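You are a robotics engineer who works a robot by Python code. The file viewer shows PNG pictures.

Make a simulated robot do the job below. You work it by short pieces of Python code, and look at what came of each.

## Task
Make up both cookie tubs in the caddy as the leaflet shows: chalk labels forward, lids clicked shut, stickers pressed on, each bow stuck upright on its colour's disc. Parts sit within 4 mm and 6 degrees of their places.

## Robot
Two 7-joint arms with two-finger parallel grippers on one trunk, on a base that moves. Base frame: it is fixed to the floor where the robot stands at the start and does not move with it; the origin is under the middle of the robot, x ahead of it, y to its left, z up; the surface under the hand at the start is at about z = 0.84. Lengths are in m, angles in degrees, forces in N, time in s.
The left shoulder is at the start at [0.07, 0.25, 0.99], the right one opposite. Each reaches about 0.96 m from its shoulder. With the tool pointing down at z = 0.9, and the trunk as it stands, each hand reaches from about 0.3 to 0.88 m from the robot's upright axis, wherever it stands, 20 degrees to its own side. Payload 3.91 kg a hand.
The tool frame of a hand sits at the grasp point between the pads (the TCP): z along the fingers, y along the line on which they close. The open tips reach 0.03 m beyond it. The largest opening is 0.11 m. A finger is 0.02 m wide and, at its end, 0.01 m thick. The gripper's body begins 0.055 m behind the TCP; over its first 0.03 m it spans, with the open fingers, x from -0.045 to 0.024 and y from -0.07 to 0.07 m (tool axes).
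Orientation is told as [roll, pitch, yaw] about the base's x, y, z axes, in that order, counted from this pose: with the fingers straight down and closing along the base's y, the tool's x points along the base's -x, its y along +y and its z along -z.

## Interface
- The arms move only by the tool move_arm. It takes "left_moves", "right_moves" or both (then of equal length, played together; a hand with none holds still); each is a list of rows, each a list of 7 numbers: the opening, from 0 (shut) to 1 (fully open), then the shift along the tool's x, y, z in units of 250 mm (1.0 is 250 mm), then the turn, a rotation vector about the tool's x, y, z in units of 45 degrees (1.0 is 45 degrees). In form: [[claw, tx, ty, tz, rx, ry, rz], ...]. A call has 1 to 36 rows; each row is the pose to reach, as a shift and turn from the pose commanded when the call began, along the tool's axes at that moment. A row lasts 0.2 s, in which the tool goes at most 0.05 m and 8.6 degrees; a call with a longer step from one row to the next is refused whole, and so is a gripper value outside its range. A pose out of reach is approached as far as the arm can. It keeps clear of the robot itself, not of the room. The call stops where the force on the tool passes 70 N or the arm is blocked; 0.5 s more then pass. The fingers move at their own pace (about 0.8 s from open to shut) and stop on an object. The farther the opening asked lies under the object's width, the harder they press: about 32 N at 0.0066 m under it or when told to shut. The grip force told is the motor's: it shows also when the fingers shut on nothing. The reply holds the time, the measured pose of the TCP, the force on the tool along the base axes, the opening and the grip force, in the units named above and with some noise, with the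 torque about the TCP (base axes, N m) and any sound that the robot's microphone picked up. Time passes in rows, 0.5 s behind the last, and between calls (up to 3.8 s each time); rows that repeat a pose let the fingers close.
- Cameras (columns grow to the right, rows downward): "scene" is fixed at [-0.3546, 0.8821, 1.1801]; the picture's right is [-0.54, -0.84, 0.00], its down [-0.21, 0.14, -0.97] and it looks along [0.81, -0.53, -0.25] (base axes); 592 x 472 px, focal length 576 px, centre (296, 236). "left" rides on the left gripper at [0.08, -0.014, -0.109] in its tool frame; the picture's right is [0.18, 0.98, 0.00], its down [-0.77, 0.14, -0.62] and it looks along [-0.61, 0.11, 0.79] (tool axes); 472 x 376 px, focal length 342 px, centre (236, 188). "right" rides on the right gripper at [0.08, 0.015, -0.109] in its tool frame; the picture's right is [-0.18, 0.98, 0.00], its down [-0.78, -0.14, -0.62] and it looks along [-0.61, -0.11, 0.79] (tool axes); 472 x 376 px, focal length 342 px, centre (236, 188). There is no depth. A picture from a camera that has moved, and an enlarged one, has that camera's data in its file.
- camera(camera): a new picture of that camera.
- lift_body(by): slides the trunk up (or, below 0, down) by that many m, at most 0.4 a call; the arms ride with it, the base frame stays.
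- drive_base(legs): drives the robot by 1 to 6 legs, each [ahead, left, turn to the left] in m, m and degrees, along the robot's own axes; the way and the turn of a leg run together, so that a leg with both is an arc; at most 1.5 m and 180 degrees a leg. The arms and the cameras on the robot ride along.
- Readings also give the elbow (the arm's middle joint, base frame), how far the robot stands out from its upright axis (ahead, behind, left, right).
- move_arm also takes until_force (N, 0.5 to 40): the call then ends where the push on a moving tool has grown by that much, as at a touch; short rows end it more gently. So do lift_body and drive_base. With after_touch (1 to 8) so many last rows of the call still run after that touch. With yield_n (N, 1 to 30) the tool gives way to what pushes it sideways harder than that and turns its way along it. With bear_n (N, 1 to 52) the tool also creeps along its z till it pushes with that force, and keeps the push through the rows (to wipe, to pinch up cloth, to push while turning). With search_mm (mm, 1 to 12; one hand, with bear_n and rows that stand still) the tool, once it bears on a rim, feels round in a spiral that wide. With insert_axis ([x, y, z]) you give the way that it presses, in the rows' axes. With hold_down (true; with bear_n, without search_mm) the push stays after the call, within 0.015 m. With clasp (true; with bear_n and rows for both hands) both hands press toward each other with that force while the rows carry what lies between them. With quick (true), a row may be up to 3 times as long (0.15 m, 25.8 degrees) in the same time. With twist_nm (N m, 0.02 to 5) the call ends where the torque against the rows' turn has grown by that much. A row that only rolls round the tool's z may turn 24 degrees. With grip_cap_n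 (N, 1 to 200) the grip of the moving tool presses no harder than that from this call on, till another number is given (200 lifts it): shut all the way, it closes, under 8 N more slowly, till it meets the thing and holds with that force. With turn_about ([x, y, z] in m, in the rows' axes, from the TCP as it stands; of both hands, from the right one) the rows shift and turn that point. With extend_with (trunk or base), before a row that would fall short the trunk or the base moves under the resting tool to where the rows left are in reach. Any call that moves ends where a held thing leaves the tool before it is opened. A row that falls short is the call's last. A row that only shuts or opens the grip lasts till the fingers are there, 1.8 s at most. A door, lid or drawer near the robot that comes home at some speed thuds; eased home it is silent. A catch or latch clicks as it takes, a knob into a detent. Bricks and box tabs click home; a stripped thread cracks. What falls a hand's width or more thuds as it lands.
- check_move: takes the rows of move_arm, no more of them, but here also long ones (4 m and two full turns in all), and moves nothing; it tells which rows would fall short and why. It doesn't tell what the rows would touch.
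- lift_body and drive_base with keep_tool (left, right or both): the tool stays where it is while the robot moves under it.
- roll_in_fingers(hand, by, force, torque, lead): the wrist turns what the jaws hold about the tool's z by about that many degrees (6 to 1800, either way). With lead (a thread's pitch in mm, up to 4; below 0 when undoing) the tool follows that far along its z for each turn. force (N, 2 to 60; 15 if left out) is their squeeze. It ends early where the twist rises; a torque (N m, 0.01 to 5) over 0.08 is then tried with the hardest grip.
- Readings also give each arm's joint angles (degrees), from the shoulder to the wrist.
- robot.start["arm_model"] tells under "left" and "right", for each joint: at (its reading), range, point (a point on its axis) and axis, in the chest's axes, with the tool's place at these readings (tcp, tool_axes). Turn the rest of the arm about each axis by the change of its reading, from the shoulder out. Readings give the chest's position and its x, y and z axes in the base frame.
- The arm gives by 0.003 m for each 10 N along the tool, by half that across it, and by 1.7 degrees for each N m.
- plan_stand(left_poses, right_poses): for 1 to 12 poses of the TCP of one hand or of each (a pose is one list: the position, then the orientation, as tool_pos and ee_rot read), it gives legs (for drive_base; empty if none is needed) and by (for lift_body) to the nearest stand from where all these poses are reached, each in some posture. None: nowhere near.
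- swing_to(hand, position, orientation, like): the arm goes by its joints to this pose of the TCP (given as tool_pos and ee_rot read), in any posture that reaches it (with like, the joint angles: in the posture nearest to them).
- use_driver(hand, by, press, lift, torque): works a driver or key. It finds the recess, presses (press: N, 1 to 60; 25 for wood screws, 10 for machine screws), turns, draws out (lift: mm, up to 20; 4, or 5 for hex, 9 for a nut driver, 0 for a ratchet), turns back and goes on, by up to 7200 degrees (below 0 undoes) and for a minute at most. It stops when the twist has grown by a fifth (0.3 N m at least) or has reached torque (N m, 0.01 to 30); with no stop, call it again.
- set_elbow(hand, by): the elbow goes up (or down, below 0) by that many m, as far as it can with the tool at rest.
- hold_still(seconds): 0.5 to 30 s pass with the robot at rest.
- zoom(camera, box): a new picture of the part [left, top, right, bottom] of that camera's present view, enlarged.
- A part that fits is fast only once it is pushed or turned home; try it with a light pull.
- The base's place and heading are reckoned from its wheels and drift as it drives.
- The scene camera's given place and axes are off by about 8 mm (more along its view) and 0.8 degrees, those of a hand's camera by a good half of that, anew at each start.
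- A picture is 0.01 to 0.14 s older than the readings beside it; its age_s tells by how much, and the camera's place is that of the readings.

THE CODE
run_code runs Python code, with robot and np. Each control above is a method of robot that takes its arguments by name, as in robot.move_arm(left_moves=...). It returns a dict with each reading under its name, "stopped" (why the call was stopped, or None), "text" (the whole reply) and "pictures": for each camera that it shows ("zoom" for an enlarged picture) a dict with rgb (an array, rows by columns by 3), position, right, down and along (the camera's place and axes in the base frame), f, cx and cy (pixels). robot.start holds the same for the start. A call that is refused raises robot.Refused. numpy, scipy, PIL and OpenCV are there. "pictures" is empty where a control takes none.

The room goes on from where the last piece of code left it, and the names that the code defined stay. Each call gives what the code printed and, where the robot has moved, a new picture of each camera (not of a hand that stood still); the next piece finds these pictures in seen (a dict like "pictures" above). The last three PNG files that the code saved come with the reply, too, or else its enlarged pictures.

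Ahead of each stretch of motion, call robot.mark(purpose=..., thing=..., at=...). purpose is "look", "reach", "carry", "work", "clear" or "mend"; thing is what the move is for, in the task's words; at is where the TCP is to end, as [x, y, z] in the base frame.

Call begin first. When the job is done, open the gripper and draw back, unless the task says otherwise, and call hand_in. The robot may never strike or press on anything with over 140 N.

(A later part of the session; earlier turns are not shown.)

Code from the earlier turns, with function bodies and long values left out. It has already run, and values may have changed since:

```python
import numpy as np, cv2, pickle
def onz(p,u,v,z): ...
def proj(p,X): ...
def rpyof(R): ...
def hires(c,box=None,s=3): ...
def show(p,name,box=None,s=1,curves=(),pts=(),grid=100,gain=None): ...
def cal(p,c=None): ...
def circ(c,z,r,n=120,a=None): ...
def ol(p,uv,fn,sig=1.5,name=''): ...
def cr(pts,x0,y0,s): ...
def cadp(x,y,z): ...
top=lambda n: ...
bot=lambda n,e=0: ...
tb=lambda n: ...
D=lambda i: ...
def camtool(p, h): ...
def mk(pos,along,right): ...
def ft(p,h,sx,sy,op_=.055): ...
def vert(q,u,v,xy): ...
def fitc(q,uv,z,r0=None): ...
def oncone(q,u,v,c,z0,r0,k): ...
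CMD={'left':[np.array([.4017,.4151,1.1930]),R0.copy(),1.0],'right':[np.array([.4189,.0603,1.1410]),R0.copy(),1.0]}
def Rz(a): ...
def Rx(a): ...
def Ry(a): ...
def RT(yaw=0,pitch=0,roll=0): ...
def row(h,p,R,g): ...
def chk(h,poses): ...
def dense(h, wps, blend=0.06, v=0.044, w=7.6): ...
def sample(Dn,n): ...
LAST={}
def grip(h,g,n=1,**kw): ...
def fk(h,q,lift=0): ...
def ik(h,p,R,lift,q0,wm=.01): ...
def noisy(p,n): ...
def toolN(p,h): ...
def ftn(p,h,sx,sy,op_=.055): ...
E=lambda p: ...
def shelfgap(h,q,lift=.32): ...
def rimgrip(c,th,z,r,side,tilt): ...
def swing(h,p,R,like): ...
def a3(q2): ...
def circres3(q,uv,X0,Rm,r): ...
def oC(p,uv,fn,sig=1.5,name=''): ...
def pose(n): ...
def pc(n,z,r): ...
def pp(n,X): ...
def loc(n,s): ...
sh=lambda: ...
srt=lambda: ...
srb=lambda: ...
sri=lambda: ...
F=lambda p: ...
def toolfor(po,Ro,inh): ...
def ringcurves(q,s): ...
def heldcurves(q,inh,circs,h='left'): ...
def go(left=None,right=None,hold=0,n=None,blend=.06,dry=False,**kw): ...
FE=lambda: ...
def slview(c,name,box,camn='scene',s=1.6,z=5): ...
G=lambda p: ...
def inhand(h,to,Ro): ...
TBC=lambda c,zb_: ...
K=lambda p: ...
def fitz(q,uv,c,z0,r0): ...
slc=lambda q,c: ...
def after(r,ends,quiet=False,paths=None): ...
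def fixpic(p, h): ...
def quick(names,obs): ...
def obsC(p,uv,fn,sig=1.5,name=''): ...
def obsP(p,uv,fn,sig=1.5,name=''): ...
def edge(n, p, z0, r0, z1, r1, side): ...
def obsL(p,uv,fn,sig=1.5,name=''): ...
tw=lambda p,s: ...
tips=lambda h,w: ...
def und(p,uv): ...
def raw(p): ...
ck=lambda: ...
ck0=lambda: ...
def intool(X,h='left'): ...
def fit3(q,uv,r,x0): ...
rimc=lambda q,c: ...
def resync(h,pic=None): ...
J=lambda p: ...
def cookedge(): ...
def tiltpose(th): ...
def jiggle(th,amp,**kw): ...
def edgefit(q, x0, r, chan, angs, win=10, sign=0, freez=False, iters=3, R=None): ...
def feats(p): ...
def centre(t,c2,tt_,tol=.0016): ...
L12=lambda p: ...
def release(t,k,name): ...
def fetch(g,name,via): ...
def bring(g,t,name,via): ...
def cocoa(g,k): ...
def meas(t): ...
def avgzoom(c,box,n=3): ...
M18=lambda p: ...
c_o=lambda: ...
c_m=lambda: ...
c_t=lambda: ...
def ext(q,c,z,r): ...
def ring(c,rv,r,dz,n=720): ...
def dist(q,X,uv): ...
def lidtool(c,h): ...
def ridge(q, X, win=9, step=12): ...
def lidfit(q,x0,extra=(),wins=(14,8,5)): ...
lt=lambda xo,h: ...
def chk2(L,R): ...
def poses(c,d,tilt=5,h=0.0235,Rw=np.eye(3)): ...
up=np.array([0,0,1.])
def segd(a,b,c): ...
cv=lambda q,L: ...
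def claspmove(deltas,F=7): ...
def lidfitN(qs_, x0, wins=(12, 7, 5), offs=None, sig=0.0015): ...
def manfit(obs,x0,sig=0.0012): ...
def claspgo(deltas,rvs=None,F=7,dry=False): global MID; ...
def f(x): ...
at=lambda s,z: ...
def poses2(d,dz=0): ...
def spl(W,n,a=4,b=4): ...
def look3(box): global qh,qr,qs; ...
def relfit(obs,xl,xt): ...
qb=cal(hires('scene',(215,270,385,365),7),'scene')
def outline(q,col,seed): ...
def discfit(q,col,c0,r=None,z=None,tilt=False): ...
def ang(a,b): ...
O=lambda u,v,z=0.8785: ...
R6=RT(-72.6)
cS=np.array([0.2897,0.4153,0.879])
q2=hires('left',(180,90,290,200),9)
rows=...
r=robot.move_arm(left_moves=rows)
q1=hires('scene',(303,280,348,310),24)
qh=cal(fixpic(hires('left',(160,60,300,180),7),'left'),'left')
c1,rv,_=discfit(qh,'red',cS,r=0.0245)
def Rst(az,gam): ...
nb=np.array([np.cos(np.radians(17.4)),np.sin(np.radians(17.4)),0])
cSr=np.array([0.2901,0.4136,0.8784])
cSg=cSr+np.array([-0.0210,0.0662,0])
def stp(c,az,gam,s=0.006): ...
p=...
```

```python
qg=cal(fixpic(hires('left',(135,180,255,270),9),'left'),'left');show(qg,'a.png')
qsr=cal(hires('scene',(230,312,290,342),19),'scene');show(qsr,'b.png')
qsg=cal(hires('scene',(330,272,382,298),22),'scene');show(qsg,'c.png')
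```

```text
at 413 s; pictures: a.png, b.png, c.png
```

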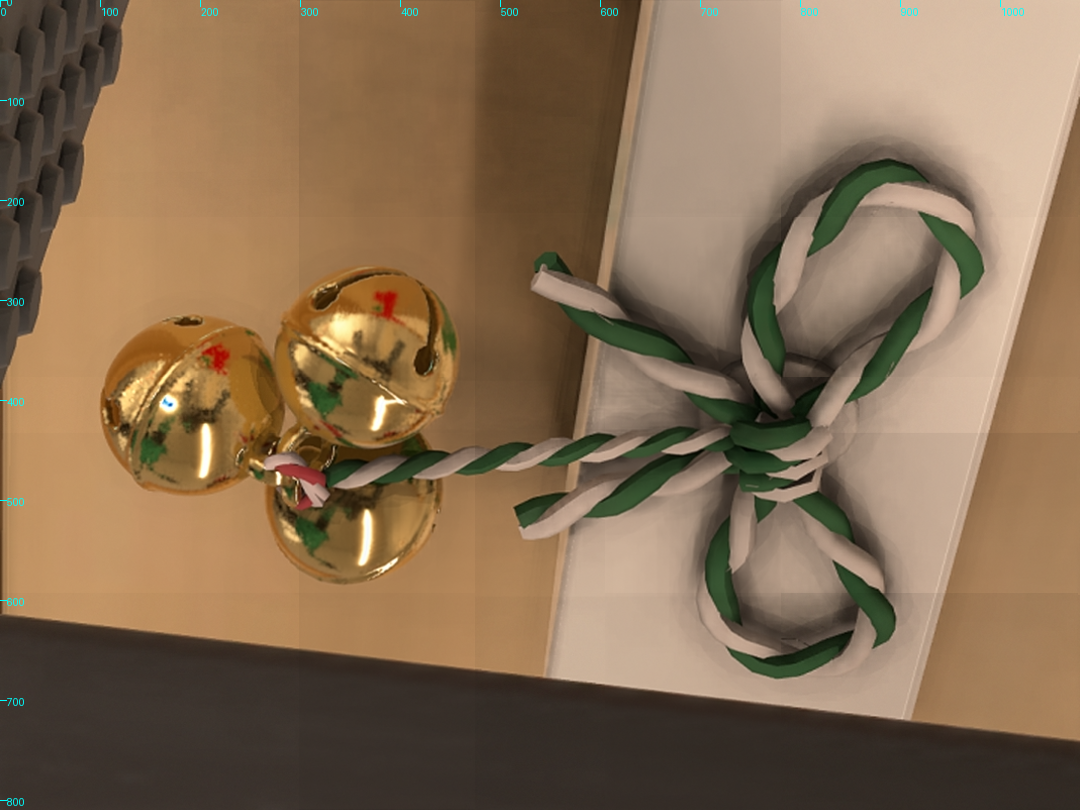

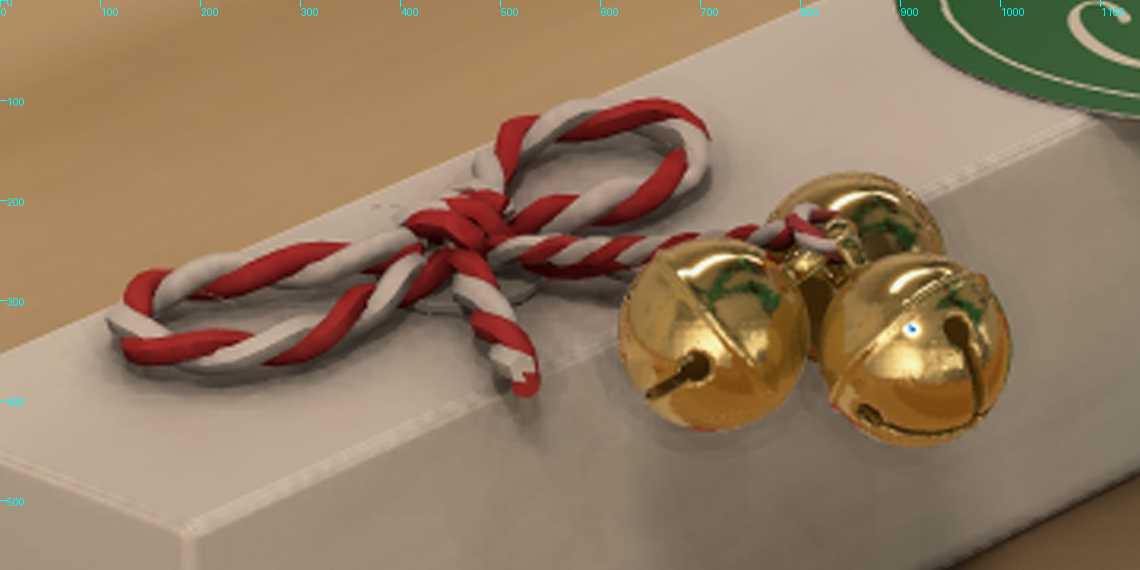

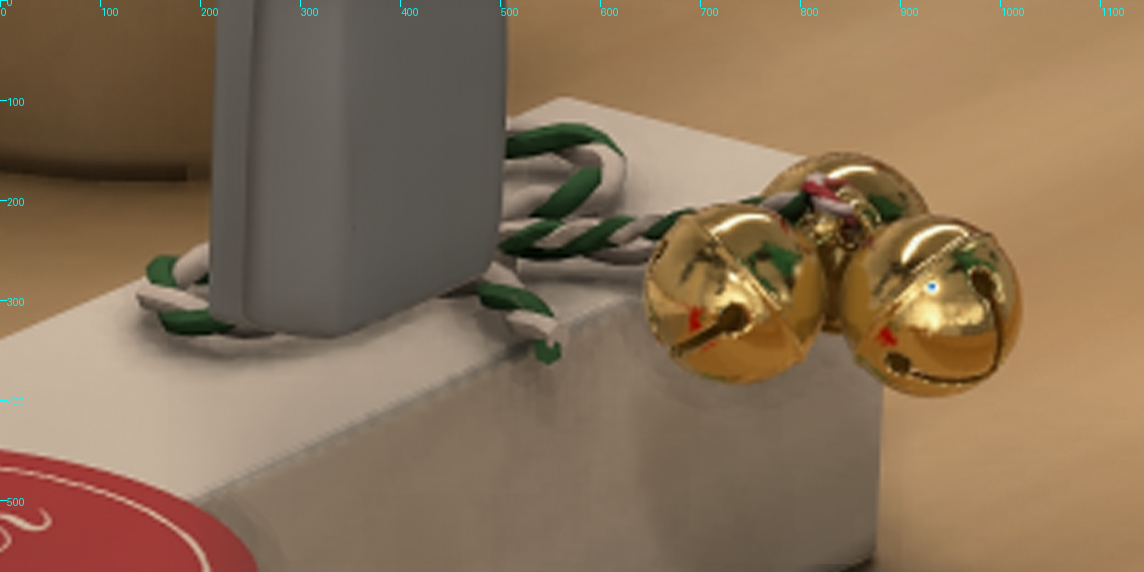

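```python
ql=hires('right',(40,95,170,175),8);show(ql,'a.png')
ql2=hires('right',(190,80,270,160),10);show(ql2,'b.png')
```

```text
at 413 s; pictures: a.png, b.png
```

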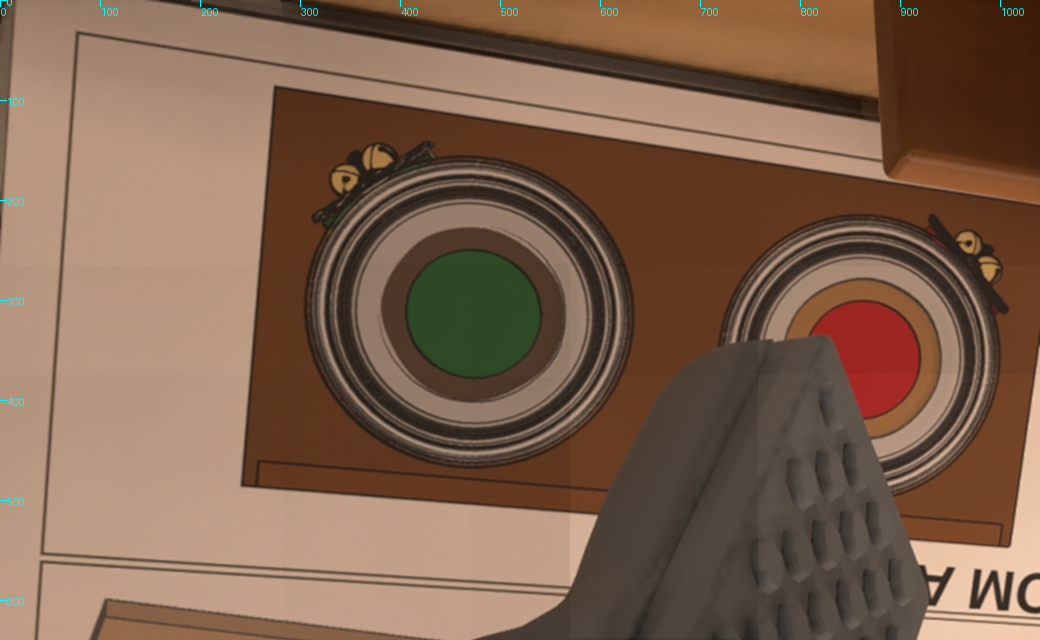

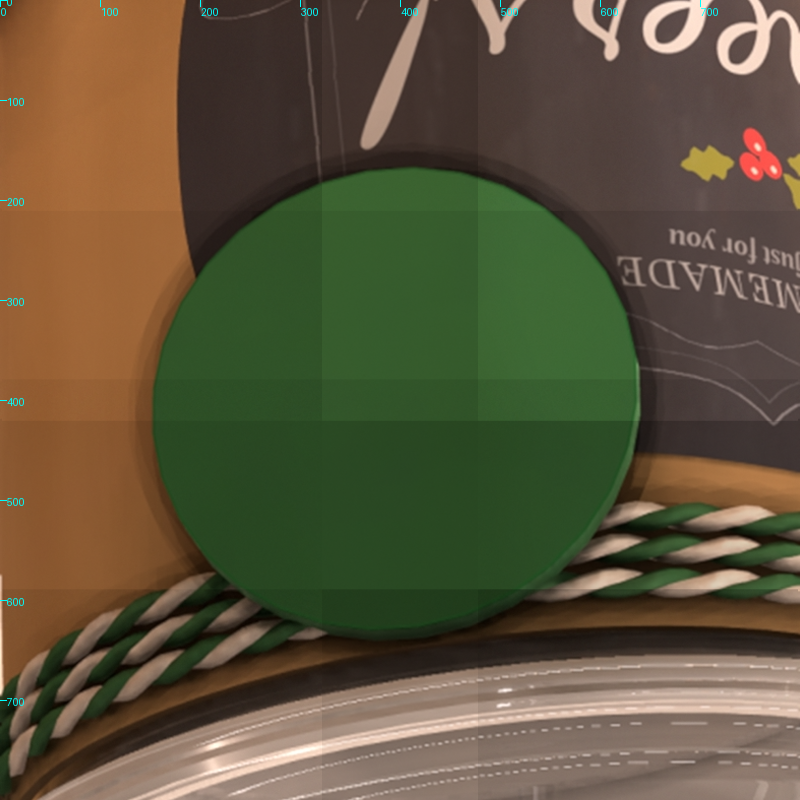

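```python
def tri2(obs):
    A=np.zeros((3,3));b=np.zeros(3);Ds=[]
    for q,u,v in obs:
        d=np.array(q['along'])+np.array(q['right'])*(u-q['cx'])/q['f']+np.array(q['down'])*(v-q['cy'])/q['f'];d/=np.linalg.norm(d)
        M=np.eye(3)-np.outer(d,d);A+=M;b+=M@np.array(q['position']);Ds.append((M,np.array(q['position'])))
    X=np.linalg.solve(A,b);return X,max(np.linalg.norm(M@(X-o)) for M,o in Ds)
tb=np.cross(up,nb)
# align the scene camera to the hand camera's frame by the red sticker
cs_,_,_=discfit(qb,'red',cSr,r=0.0245,z=0.8784) if False else discfit(qb,'red',cSr,z=0.8784)
off=cSr-cs_;print('off',off)
def sh(q,o): q=dict(q);q['position']=np.array(q['position'])+o;return q
vd=np.array([0.78,-0.56,-0.3]);vd/=np.linalg.norm(vd);off=off-vd*(off@vd)
qsg2=sh(qsg,off);qb2=sh(qb,off);qsr2=sh(qsr,off)
FB={}
for nm,o in {'A':[(qg,367,357),(qsg2,735,293)],'B':[(qg,193,405),(qsg2,930,305)],'C':[(qg,353,495),(qsg2,845,240)],'knot':[(qg,780,455),(qb2,944,82)],'cordend':[(qg,300,478),(qsg2,825,192)],'tailA':[(qg,547,265),(qsg2,548,350)]}.items():
    X,e=tri2(o);FB[nm]=X;print(nm,X,round(e*1000,1))
K0=FB['knot'].copy();K0[2]=0.878
bc=lambda X:np.round(np.array([(X-K0)@tb,(X-K0)@nb,X[2]-K0[2]])*1000,1)
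for k,v in FB.items(): print(k,bc(v))
d=np.linalg.norm(FB['A']-qg['position']);print('bell r',91/qg['f']*d*0.97)
for nm,uv,z in (('loop+',(890,165),0.882),('loop+top',(980,270),0.882),('loop-',(780,675),0.882),('loop-top',(893,620),0.882),('pad+',(790,353),0.8785),('padtop',(857,420),0.8785),('front',(630,150),0.878),('back',(1050,170),0.878)): print(nm,bc(onz(qg,*uv,z)))
```

```text
red [0.2926 0.4127 0.8784] [0. 0.] 0.02458 med 0.21 83
off [-0.0025  0.0009  0.    ]
A [0.2885 0.3425 0.8853] 0.2
B [0.2794 0.3325 0.8853] 0.3
C [0.2924 0.3294 0.8855] 0.4
knot [0.319  0.3448 0.8826] 0.1
cordend [0.2871 0.3359 0.8919] 0.3
tailA [0.2975 0.3516 0.8801] 0.2
A [  6.9 -29.8   7.3]
B [  0.1 -41.5   7.3]
C [ -6.7 -29.9   7.5]
knot [0.  0.  4.6]
cordend [  1.1 -33.1  13.9]
tailA [ 12.9 -18.5   2.1]
bell r 0.006203374297506664
loop+ [27.6  3.3  4. ]
loop+top [19.5 11.   4. ]
loop- [-23.8   3.7   4. ]
loop-top [-16.2  11.2   4. ]
pad+ [ 6.4 -0.3  0.5]
padtop [0.7 5.6 0.5]
front [ 22.6 -13.9   0. ]
back [25.9 14.7  0. ]
at 413 s; pictures: none, as the robot has not moved
```

```python
Kg=K0.copy();Kr=K0+tb*0.2185
print('red knot by scene',onz(qsr2,468,225,0.8826),Kr)
TL=np.array([0.5408,0.0455]);TR=np.array([0.567,-0.109])
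def uv_(a): return np.array([np.cos(np.radians(a)),np.sin(np.radians(a)),0])
def bowpick(K,lam):
    R_=RT(17.4,lam);return K-nb*0.030+up*0.0074-R_[:,2]*0.024,R_
def bowplace(T,az,lam):
    R_=RT(az-180,lam-90);return np.r_[T,0.948-0.030]+uv_(az)*(0.058+0.0074)-R_[:,2]*0.024,R_
def P6(p,R_): return [float(v) for v in np.r_[p,rpyof(R_)]]
def back(pr,d): return pr[0]-pr[1][:,2]*d,pr[1]
def upp(pr,d): return pr[0]+up*d,pr[1]
LS=[back(stp(cSr,17.4,45),0.02),stp(cSg,17.4,45),upp(stp(cSr,17.4,55),0.06),stp(np.r_[TL,0.99],9.84,45),upp(stp(np.r_[TR,0.99],9.84,45),0.03),stp(np.r_[TR,0.99],9.84,60),(np.r_[TR,1.02],RT(-80,-20))]
LB=[bowpick(Kr,45),bowplace(TL,148,45),(np.r_[TR+[-0.005,0.015],1.017],RT(-80,-30))]
RB=[bowpick(Kg,45),upp(bowpick(Kg,45),0.08),bowplace(TR,231,45),(np.r_[TL+[0,-0.015],1.017],RT(80,-30))]
def ps(L=None,R=None):
    kw={}
    if L: kw['left_poses']=[P6(*x) for x in L]
    if R: kw['right_poses']=[P6(*x) for x in R]
    r=robot.plan_stand(**kw);print(r['text'][:400].replace('\n',' | '));return r
ps(LS);ps(LS+LB);ps(LB,RB);ps(LS+LB,RB);ps(None,RB);ps(LS+LB+[bowpick(Kg,45),bowplace(TR,231,45)])
```

```text
red knot by scene [0.2523 0.5525 0.8826] [0.2536 0.5533 0.878 ]
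legs: [] | by: 0.1
legs: [] | by: 0.1
legs: [[0.075, 0.15, 0.0]] | by: 0.0
legs: [[0.075, -0.075, 0.0], [0.0, 0.0, 30.0]] | by: 0.0
legs: [[0.075, 0.15, 0.0]] | by: 0.0
legs: [[0.0, -0.075, 0.0]] | by: 0.0
at 413 s; pictures: scene
```

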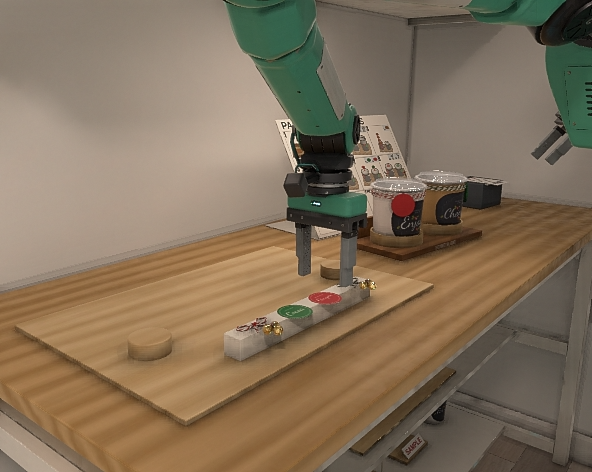

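```python
robot.mark(purpose='reach',thing='red Ginger sticker',at=[float(v) for v in stp(cSr,17.4,45)[0]])
r=robot.lift_body(by=0.11,keep_tool='both')
print(r['text'])
LAST=r
for gam in (50,45):
  for c,tt in ((cSr,[0.5405,0.046,0.990]),(cSg,[0.567,-0.109,0.990])):
    p,R_=stp(c,17.4,gam);p2,R2_=stp(np.array(tt),9.84,gam);p3,R3_=stp(np.array(tt),9.84,60)
    print(gam,np.round(p,3),chk('left',[(p-R_[:,2]*0.03,R_),(p,R_),(p+up*0.04,R_),(np.array([0.37,0.33,1.01]),R_),(np.array([0.46,0.15,1.06]),R2_),(p2+up*0.05,R2_),(p3,R3_)]))
```

```text
clock: 415.6
left_tool_pos: [0.2903, 0.4152, 0.9362]
left_ee_rot: [0.0, 0.1, -72.4]
left_force: [-0.8, 0.4, -0.3]
left_torque: [0.01, 0.01, -0.01]
left_opening: 0.0658
left_grasp_force: 0.2
left_joint angles: [40.9, 83.2, -93.5, 124.7, 49.2, -53.4, -16.6]
left_elbow: [0.113, 0.6458, 1.3578]
right_tool_pos: [0.4111, -0.281, 1.0502]
right_ee_rot: [0.1, -39.9, 52.4]
right_force: [-0.3, 0.1, 1.0]
right_torque: [0.02, 0.02, -0.02]
right_opening: 0.0885
right_grasp_force: 0.1
right_joint angles: [44.7, 81.3, -83.1, 130.1, 54.6, -26.4, 5.7]
right_elbow: [0.1279, -0.642, 1.3542]
trunk travel left (down, up): [-0.847, 0.093]
robot x, y, heading: [0.0002, -0.0024, -0.1]
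stands out: [0.47, 0.29, 0.719, 0.716]
chest position: [0.0029, 0.0002, 1.4088]
chest axes: [[1.0, 0.0, -0.002], [0.0, 1.0, -0.0001], [0.002, 0.0001, 1.0]]
50 [0.26  0.404 0.906] every row is in reach
50 [0.239 0.47  0.906] every row is in reach
45 [0.258 0.404 0.904] every row is in reach
45 [0.237 0.47  0.904] every row is in reach
at 416 s; pictures: scene
```

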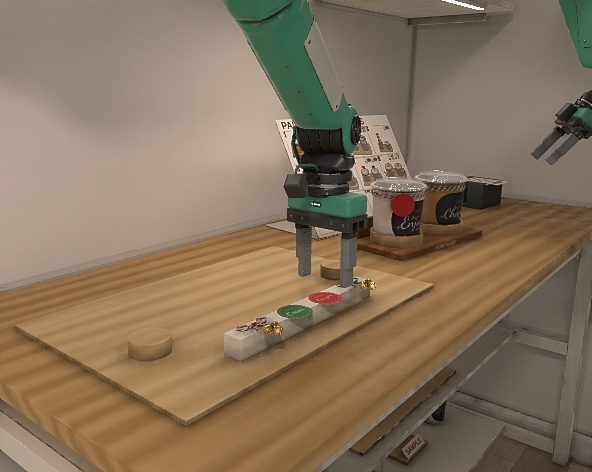

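```python
LIFT=0.427
p,Rs=stp(cSr,17.4,45);p6,Rs6=stp(cSr,17.4,62)
r=go(left=[(p6-Rs6[:,2]*0.035,Rs6,0.42,1.0),(p-Rs[:,2]*0.030,Rs,0.3,1.0),(p-Rs[:,2]*0.016,Rs,0.3,0.25)],blend=0.008)
qh=cal(fixpic(hires('left',(140,30,360,210),4),'left'),'left')
c1,rv,_=discfit(qh,'red',cSr,r=0.0245);print(c1-cSr)
show(qh,'a.png',curves=[proj(qh,circ(c1[:2],c1[2],0.0245)),proj(qh,circ(c1[:2],c1[2],0.008))],pts=proj(qh,tips('left',0.035)))
qs=cal(hires('scene',(300,255,390,325),11),'scene');show(qs,'b.png',pts=proj(qs,tips('left',0.035)))
```

```text
left pos [0.247  0.4    0.9162] rot [44.8, 0.1, -72.6] err mm [-0.3 -0.2  1. ] [0.  0.2 0. ] F [1.0, -0.3, -0.8] T [-0.03, 0.02, -0.01] open 0.0334 grip 0.1 q [18.3, 76.2, -101.9, 127.4, -37.1, -72.3, 37.9]
clock: 417.7 | left joints allow a turn about the tool's z of: [220.0, -140.0] | stopped: None
red [0.2902 0.4145 0.8783] [0. 0.] 0.0245 med 0.25 85
[ 0.0001  0.0009 -0.0001]
at 418 s; pictures: scene, left, a.png, b.png
```

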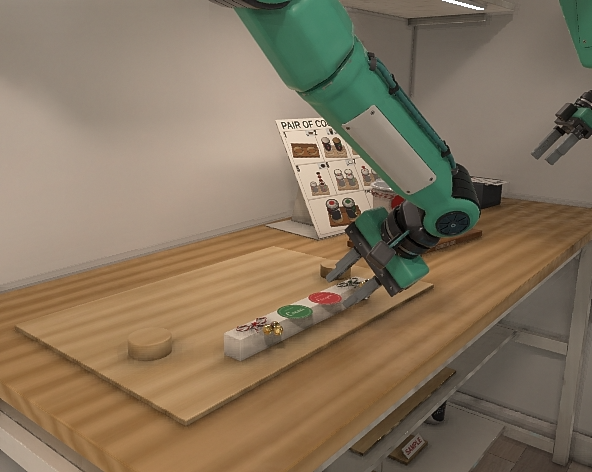

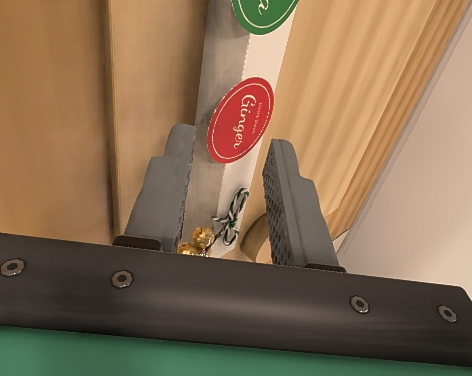

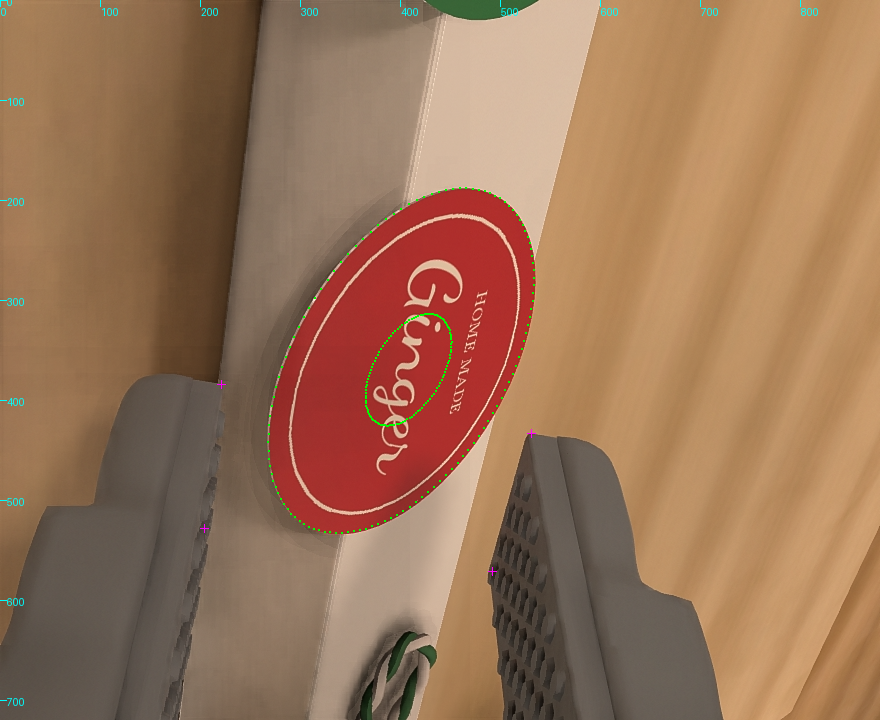

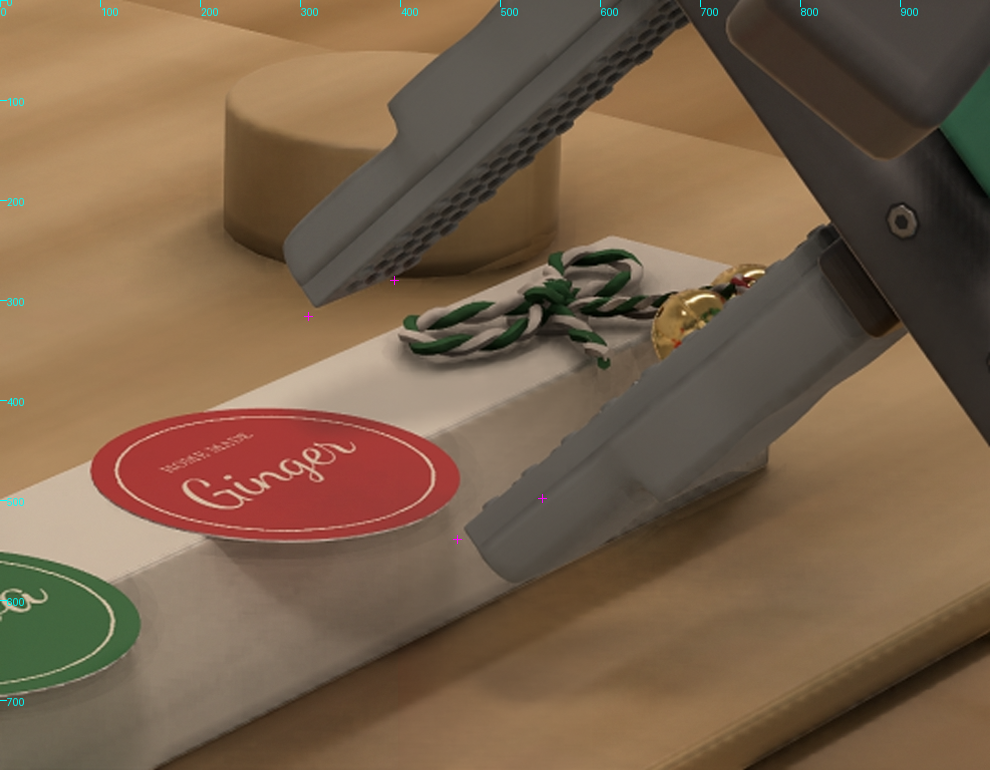

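```python
p,Rs=stp(c1,17.4,45)
r=go(left=[(p,Rs,0.3,0.15)])
rows=[row('left',p,Rs,g) for g in (0.22,0.14,0.07,0.0,0.0,0.0)]
r=robot.move_arm(left_moves=rows,grip_cap_n=22);after(r,{'left':(p,Rs,0.0)})
qh=cal(fixpic(hires('left',(170,60,300,190),7),'left'),'left');show(qh,'a.png')
qs=cal(hires('scene',(300,270,360,315),18),'scene');show(qs,'b.png')
```

```text
left pos [0.258  0.4035 0.9027] rot [45.1, -0.3, -72.5] err mm [-0.2 -1.  -1.1] [-0.3 -0.2  0.1] F [0.9, 0.9, 0.3] T [0.01, 0.0, 0.03] open 0.0334 grip 0.1 q [21.2, 74.9, -103.8, 124.6, -36.4, -70.7, 39.2]
clock: 419.0 | left joints allow a turn about the tool's z of: [220.0, -140.0] | stopped: None
left pos [0.2582 0.405  0.9058] rot [45.3, -0.2, -72.4] err mm [-0.   0.5  2. ] [-0.1 -0.3  0.2] F [-2.5, 0.7, 4.8] T [0.0, -0.12, 0.04] open 0.0 grip 30.7 q [21.0, 75.1, -103.7, 124.9, -36.5, -71.0, 39.1]
clock: 421.2 | left joints allow a turn about the tool's z of: [220.0, -140.0] | stopped: None
at 421 s; pictures: scene, left, a.png, b.png
```

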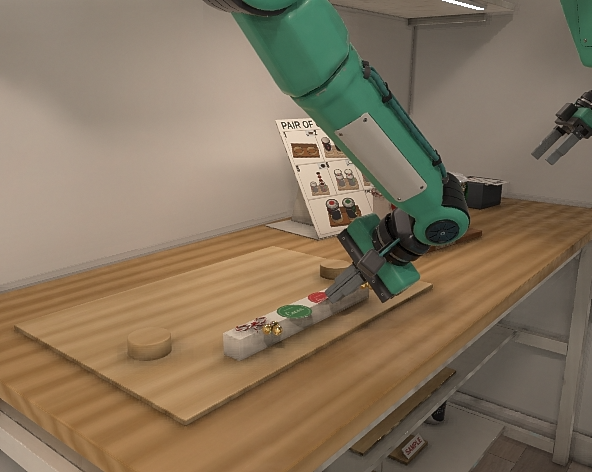

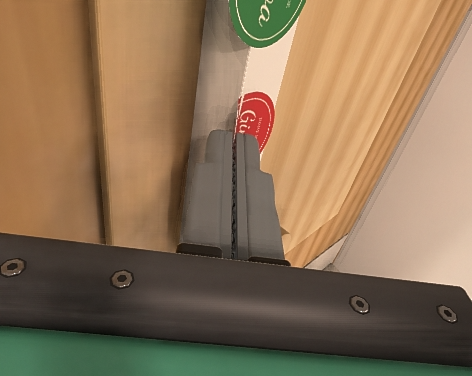

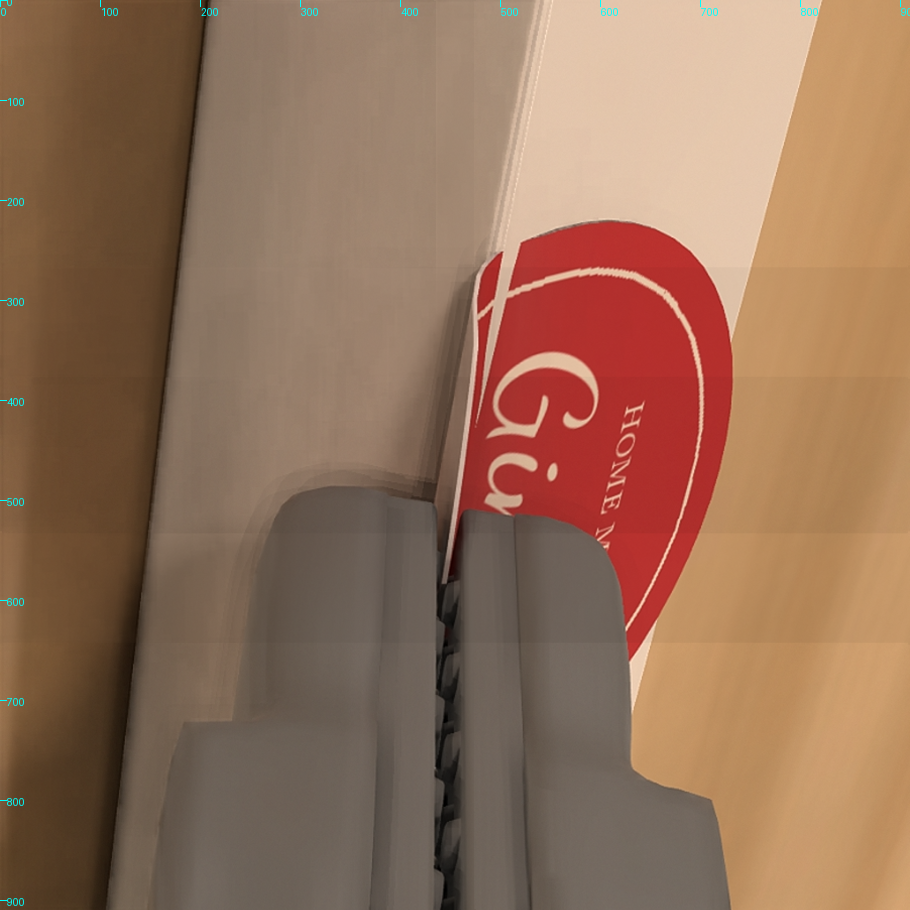

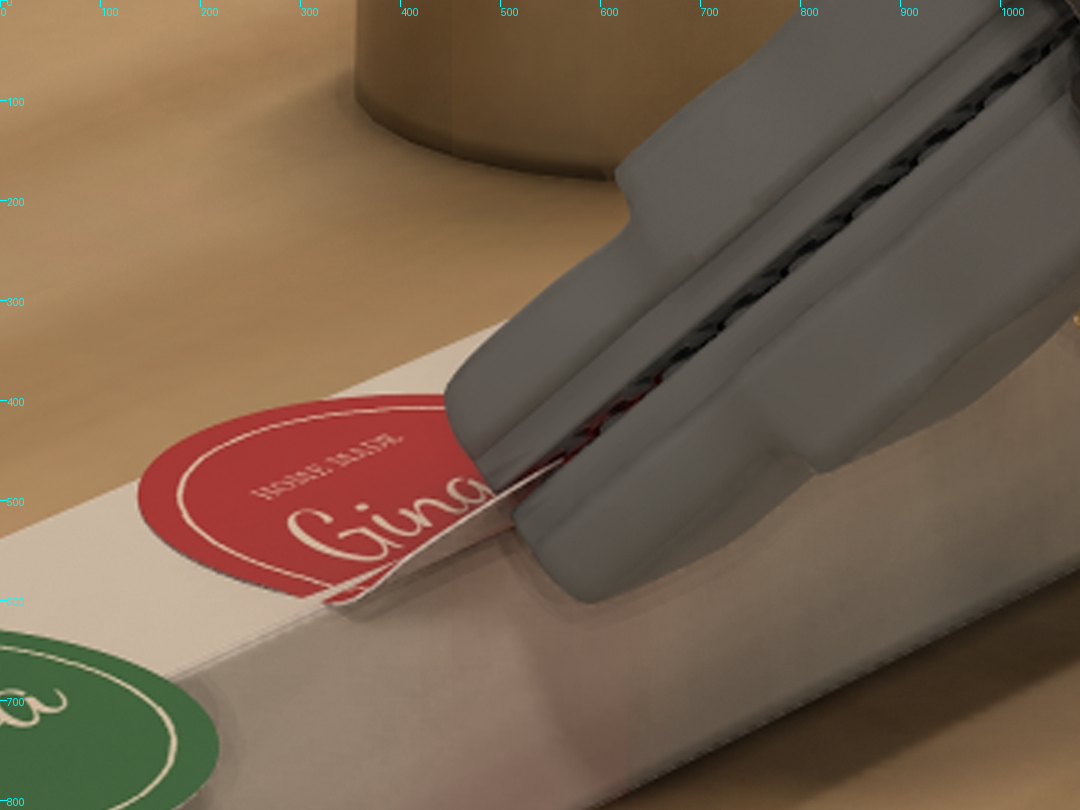

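```python
robot.mark(purpose='work',thing='red Ginger sticker',at=list(p+up*0.02))
r=go(left=[(p+up*0.018,Rs,0.0,0.04)],until_force=14)
qh=cal(fixpic(hires('left',(170,40,300,170),7),'left'),'left');show(qh,'a.png')
qs=cal(hires('scene',(300,265,360,315),18),'scene');show(qs,'b.png')
```

```text
left pos [0.2602 0.4064 0.9197] rot [44.8, -0.1, -72.5] err mm [ 2.   1.9 -2.1] [-0.2  0.2  0.1] F [1.1, 1.6, -9.6] T [-0.08, 0.2, 0.0] open 0.0 grip 31.0 q [21.4, 77.1, -103.1, 127.4, -35.4, -70.7, 37.7]
clock: 423.8 | left joints allow a turn about the tool's z of: [220.0, -140.0] | stopped: None
at 424 s; pictures: scene, left, a.png, b.png
```

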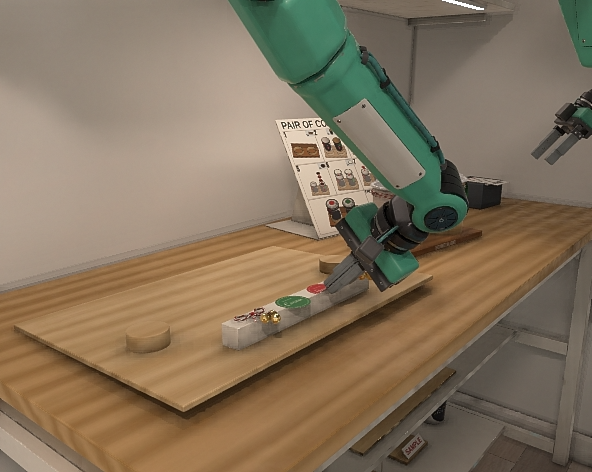

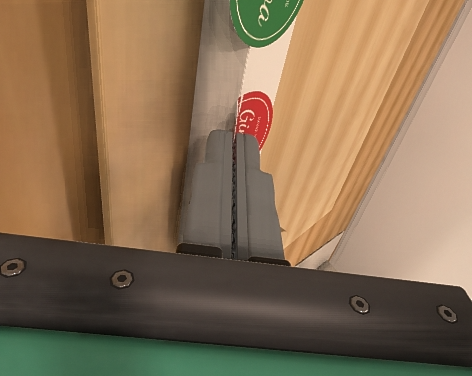

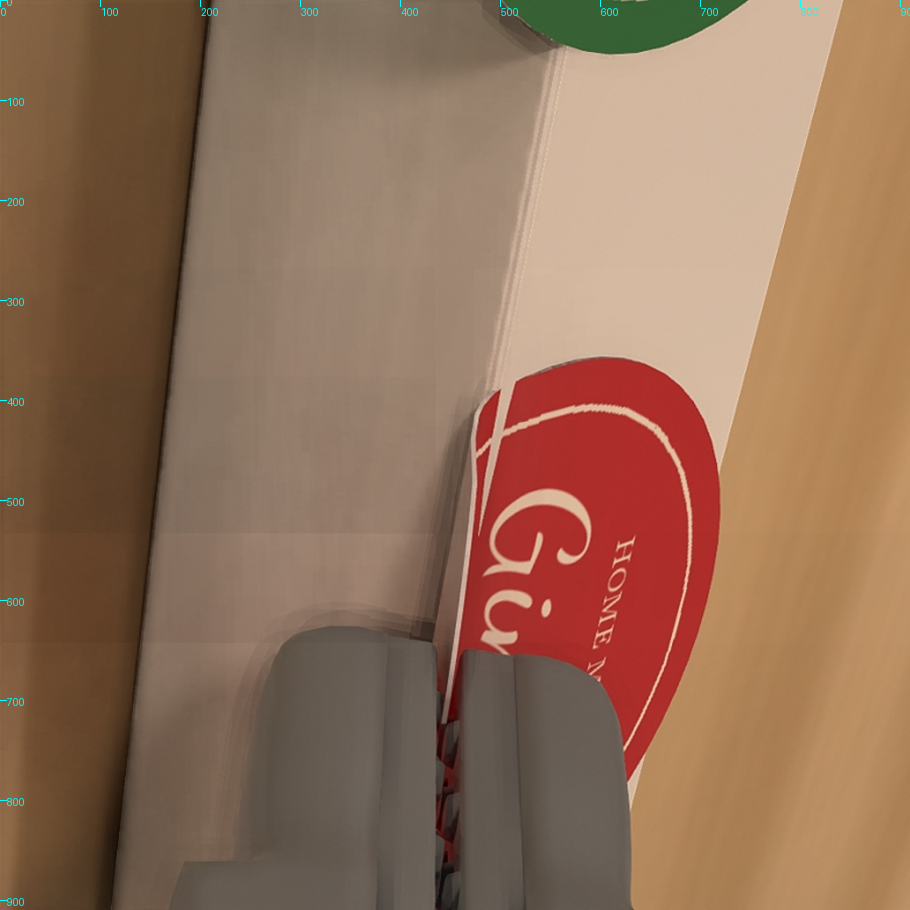

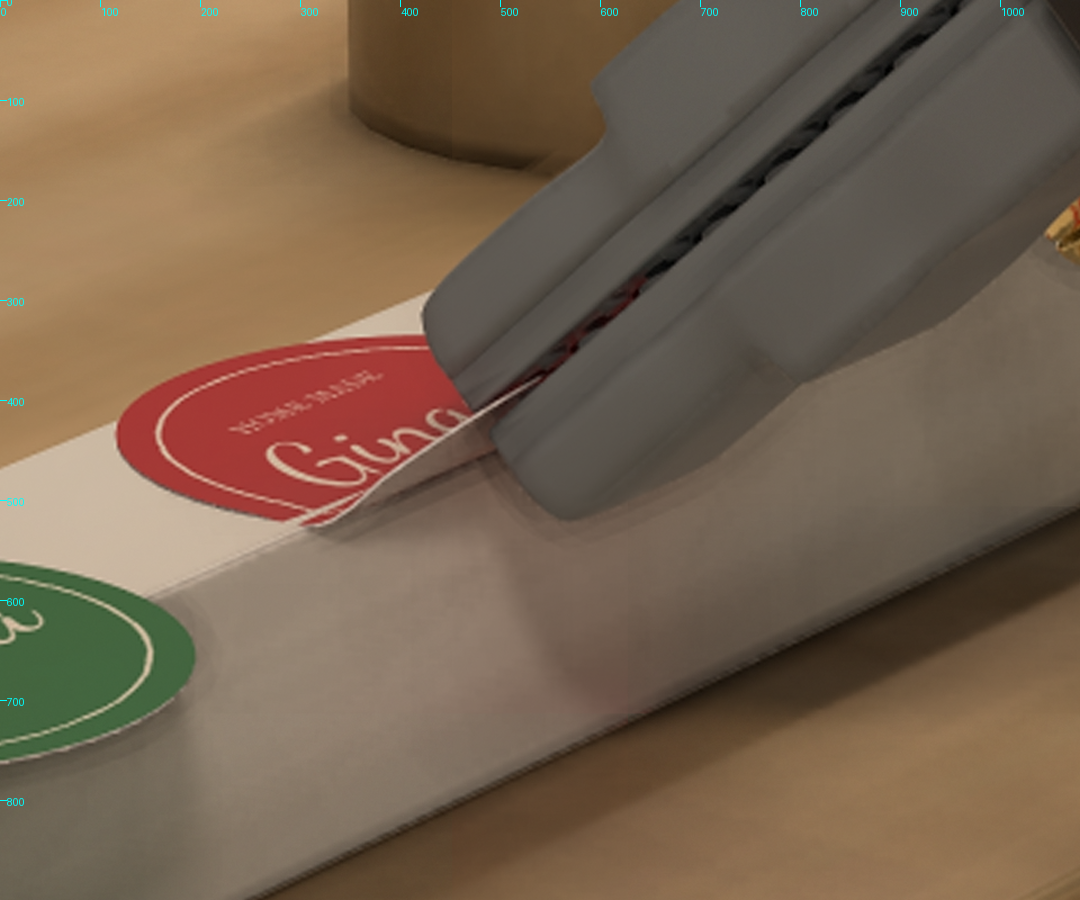

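```python
robot.mark(purpose='mend',thing='red Ginger sticker',at=list(p))
pp0=p+up*0.0012
r=go(left=[(p+up*0.008,Rs,0.0,0.07),(pp0,Rs,0.0,0.035)],blend=0.001,hold=3)
print(r.get('left_mean force'))
qh=cal(fixpic(hires('left',(170,60,300,190),7),'left'),'left');show(qh,'a.png')
qs=cal(hires('scene',(300,270,360,315),18),'scene');show(qs,'b.png')
```

```text
left pos [0.2577 0.4047 0.9062] rot [45.0, -0.1, -72.3] err mm [-0.5  0.2  1.2] [-0.1 -0.   0.3] F [0.7, -1.1, -6.4] T [-0.04, 0.16, 0.0] open 0.0 grip 31.4 q [20.5, 75.3, -103.1, 125.1, -36.5, -70.8, 38.9]
clock: 426.5 | left joints allow a turn about the tool's z of: [220.0, -140.0] | stopped: None
[-0.34, -0.75, -5.51]
at 427 s; pictures: scene, left, a.png, b.png
```

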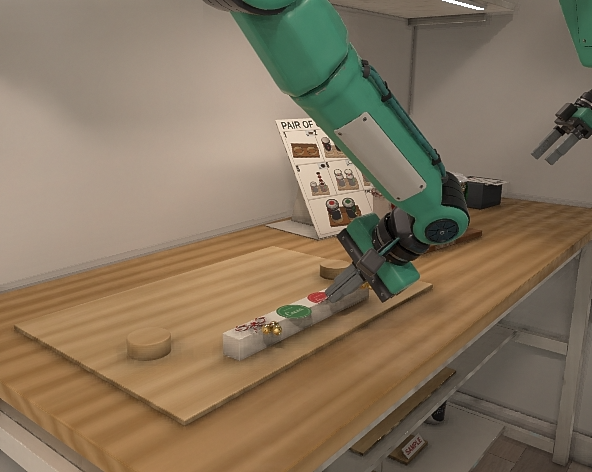

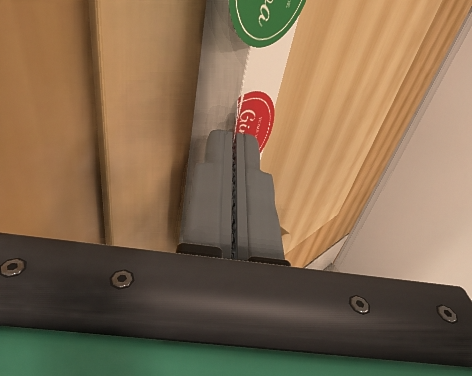

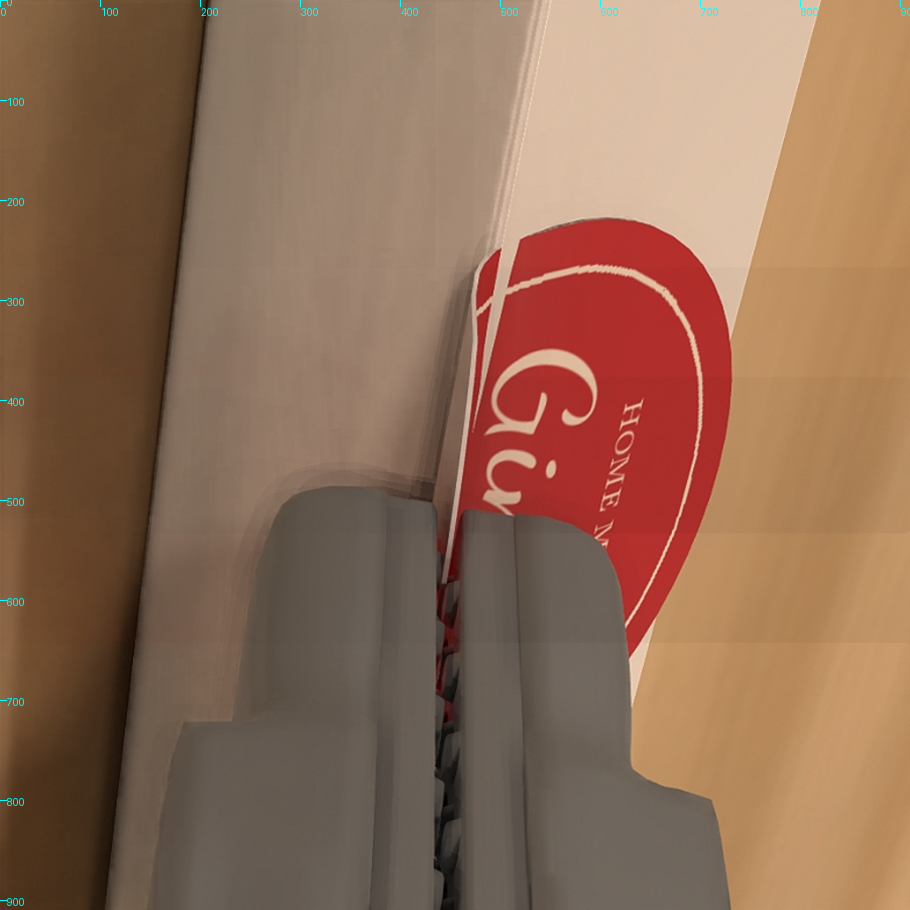

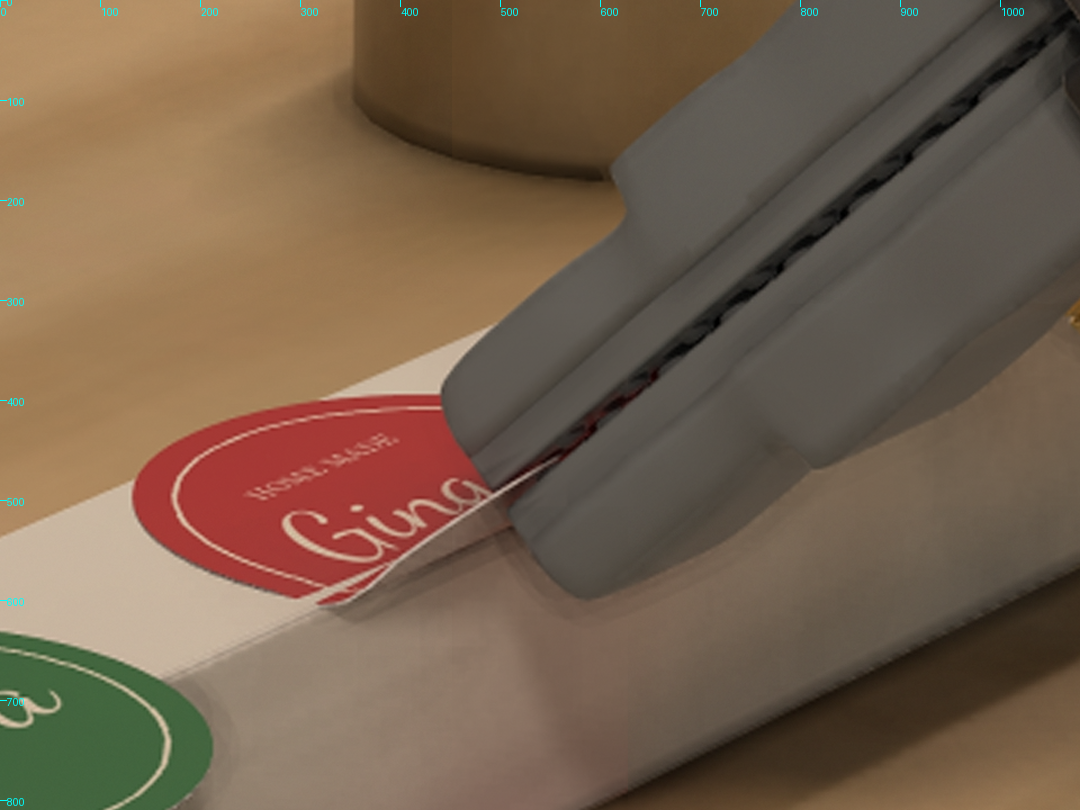

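```python
robot.mark(purpose='clear',thing='red Ginger sticker',at=list(p-Rs[:,2]*0.016))
rows=[row('left',p+up*0.0003,Rs,g) for g in (0.0,0.1,0.2,0.3)]
r=robot.move_arm(left_moves=rows);after(r,{'left':(p+up*0.0003,Rs,0.3)})
cg=c1+np.array([-0.0210,0.0662,0])+nb*0.0015
pgn,_=stp(cg,17.4,45)
robot.mark(purpose='reach',thing='green Cocoa sticker',at=list(pgn))
r=go(left=[(p-Rs[:,2]*0.022,Rs,0.3,0.4),(pgn-Rs[:,2]*0.022,Rs,0.3,0.6),(pgn-Rs[:,2]*0.016,Rs,0.3,0.3)],blend=0.006)
qh=cal(fixpic(hires('left',(140,30,360,260),4),'left'),'left')
c2,rv,_=discfit(qh,'green',cg,r=0.0245);print(c2-cg)
c1r,rv,_=discfit(qh,'red',c1+nb*0.0015,r=0.0245);print(c1r-c1)
show(qh,'a.png',curves=[proj(qh,circ(c2[:2],c2[2],0.0245))])
```

```text
left pos [0.2572 0.4056 0.9037] rot [44.9, 0.1, -72.4] err mm [-1.   1.1 -0.4] [0.1 0.1 0.2] F [0.0, 0.3, 0.7] T [0.0, 0.01, 0.03] open 0.0332 grip 0.1 q [20.5, 75.1, -103.0, 124.8, -36.2, -70.7, 38.8]
clock: 428.0 | left joints allow a turn about the tool's z of: [220.0, -140.0] | stopped: None
left pos [0.228  0.4689 0.9155] rot [44.9, 0.0, -72.4] err mm [0.2 1.1 0.4] [-0.   0.1  0.2] F [-0.2, 0.1, 0.0] T [0.01, 0.01, 0.04] open 0.0332 grip 0.0 q [17.2, 83.9, -103.7, 123.1, -43.8, -64.1, 47.3]
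clock: 429.6 | left joints allow a turn about the tool's z of: [220.0, -120.0] | stopped: None
green [0.2707 0.4809 0.8782] [0. 0.] 0.0245 med 0.38 84
[ 0.0001 -0.0003 -0.0001]
red [0.2914 0.4149 0.878 ] [0. 0.] 0.0245 med 0.31 91
[ 0.0012  0.0004 -0.0003]
at 430 s; pictures: scene, left, a.png
```

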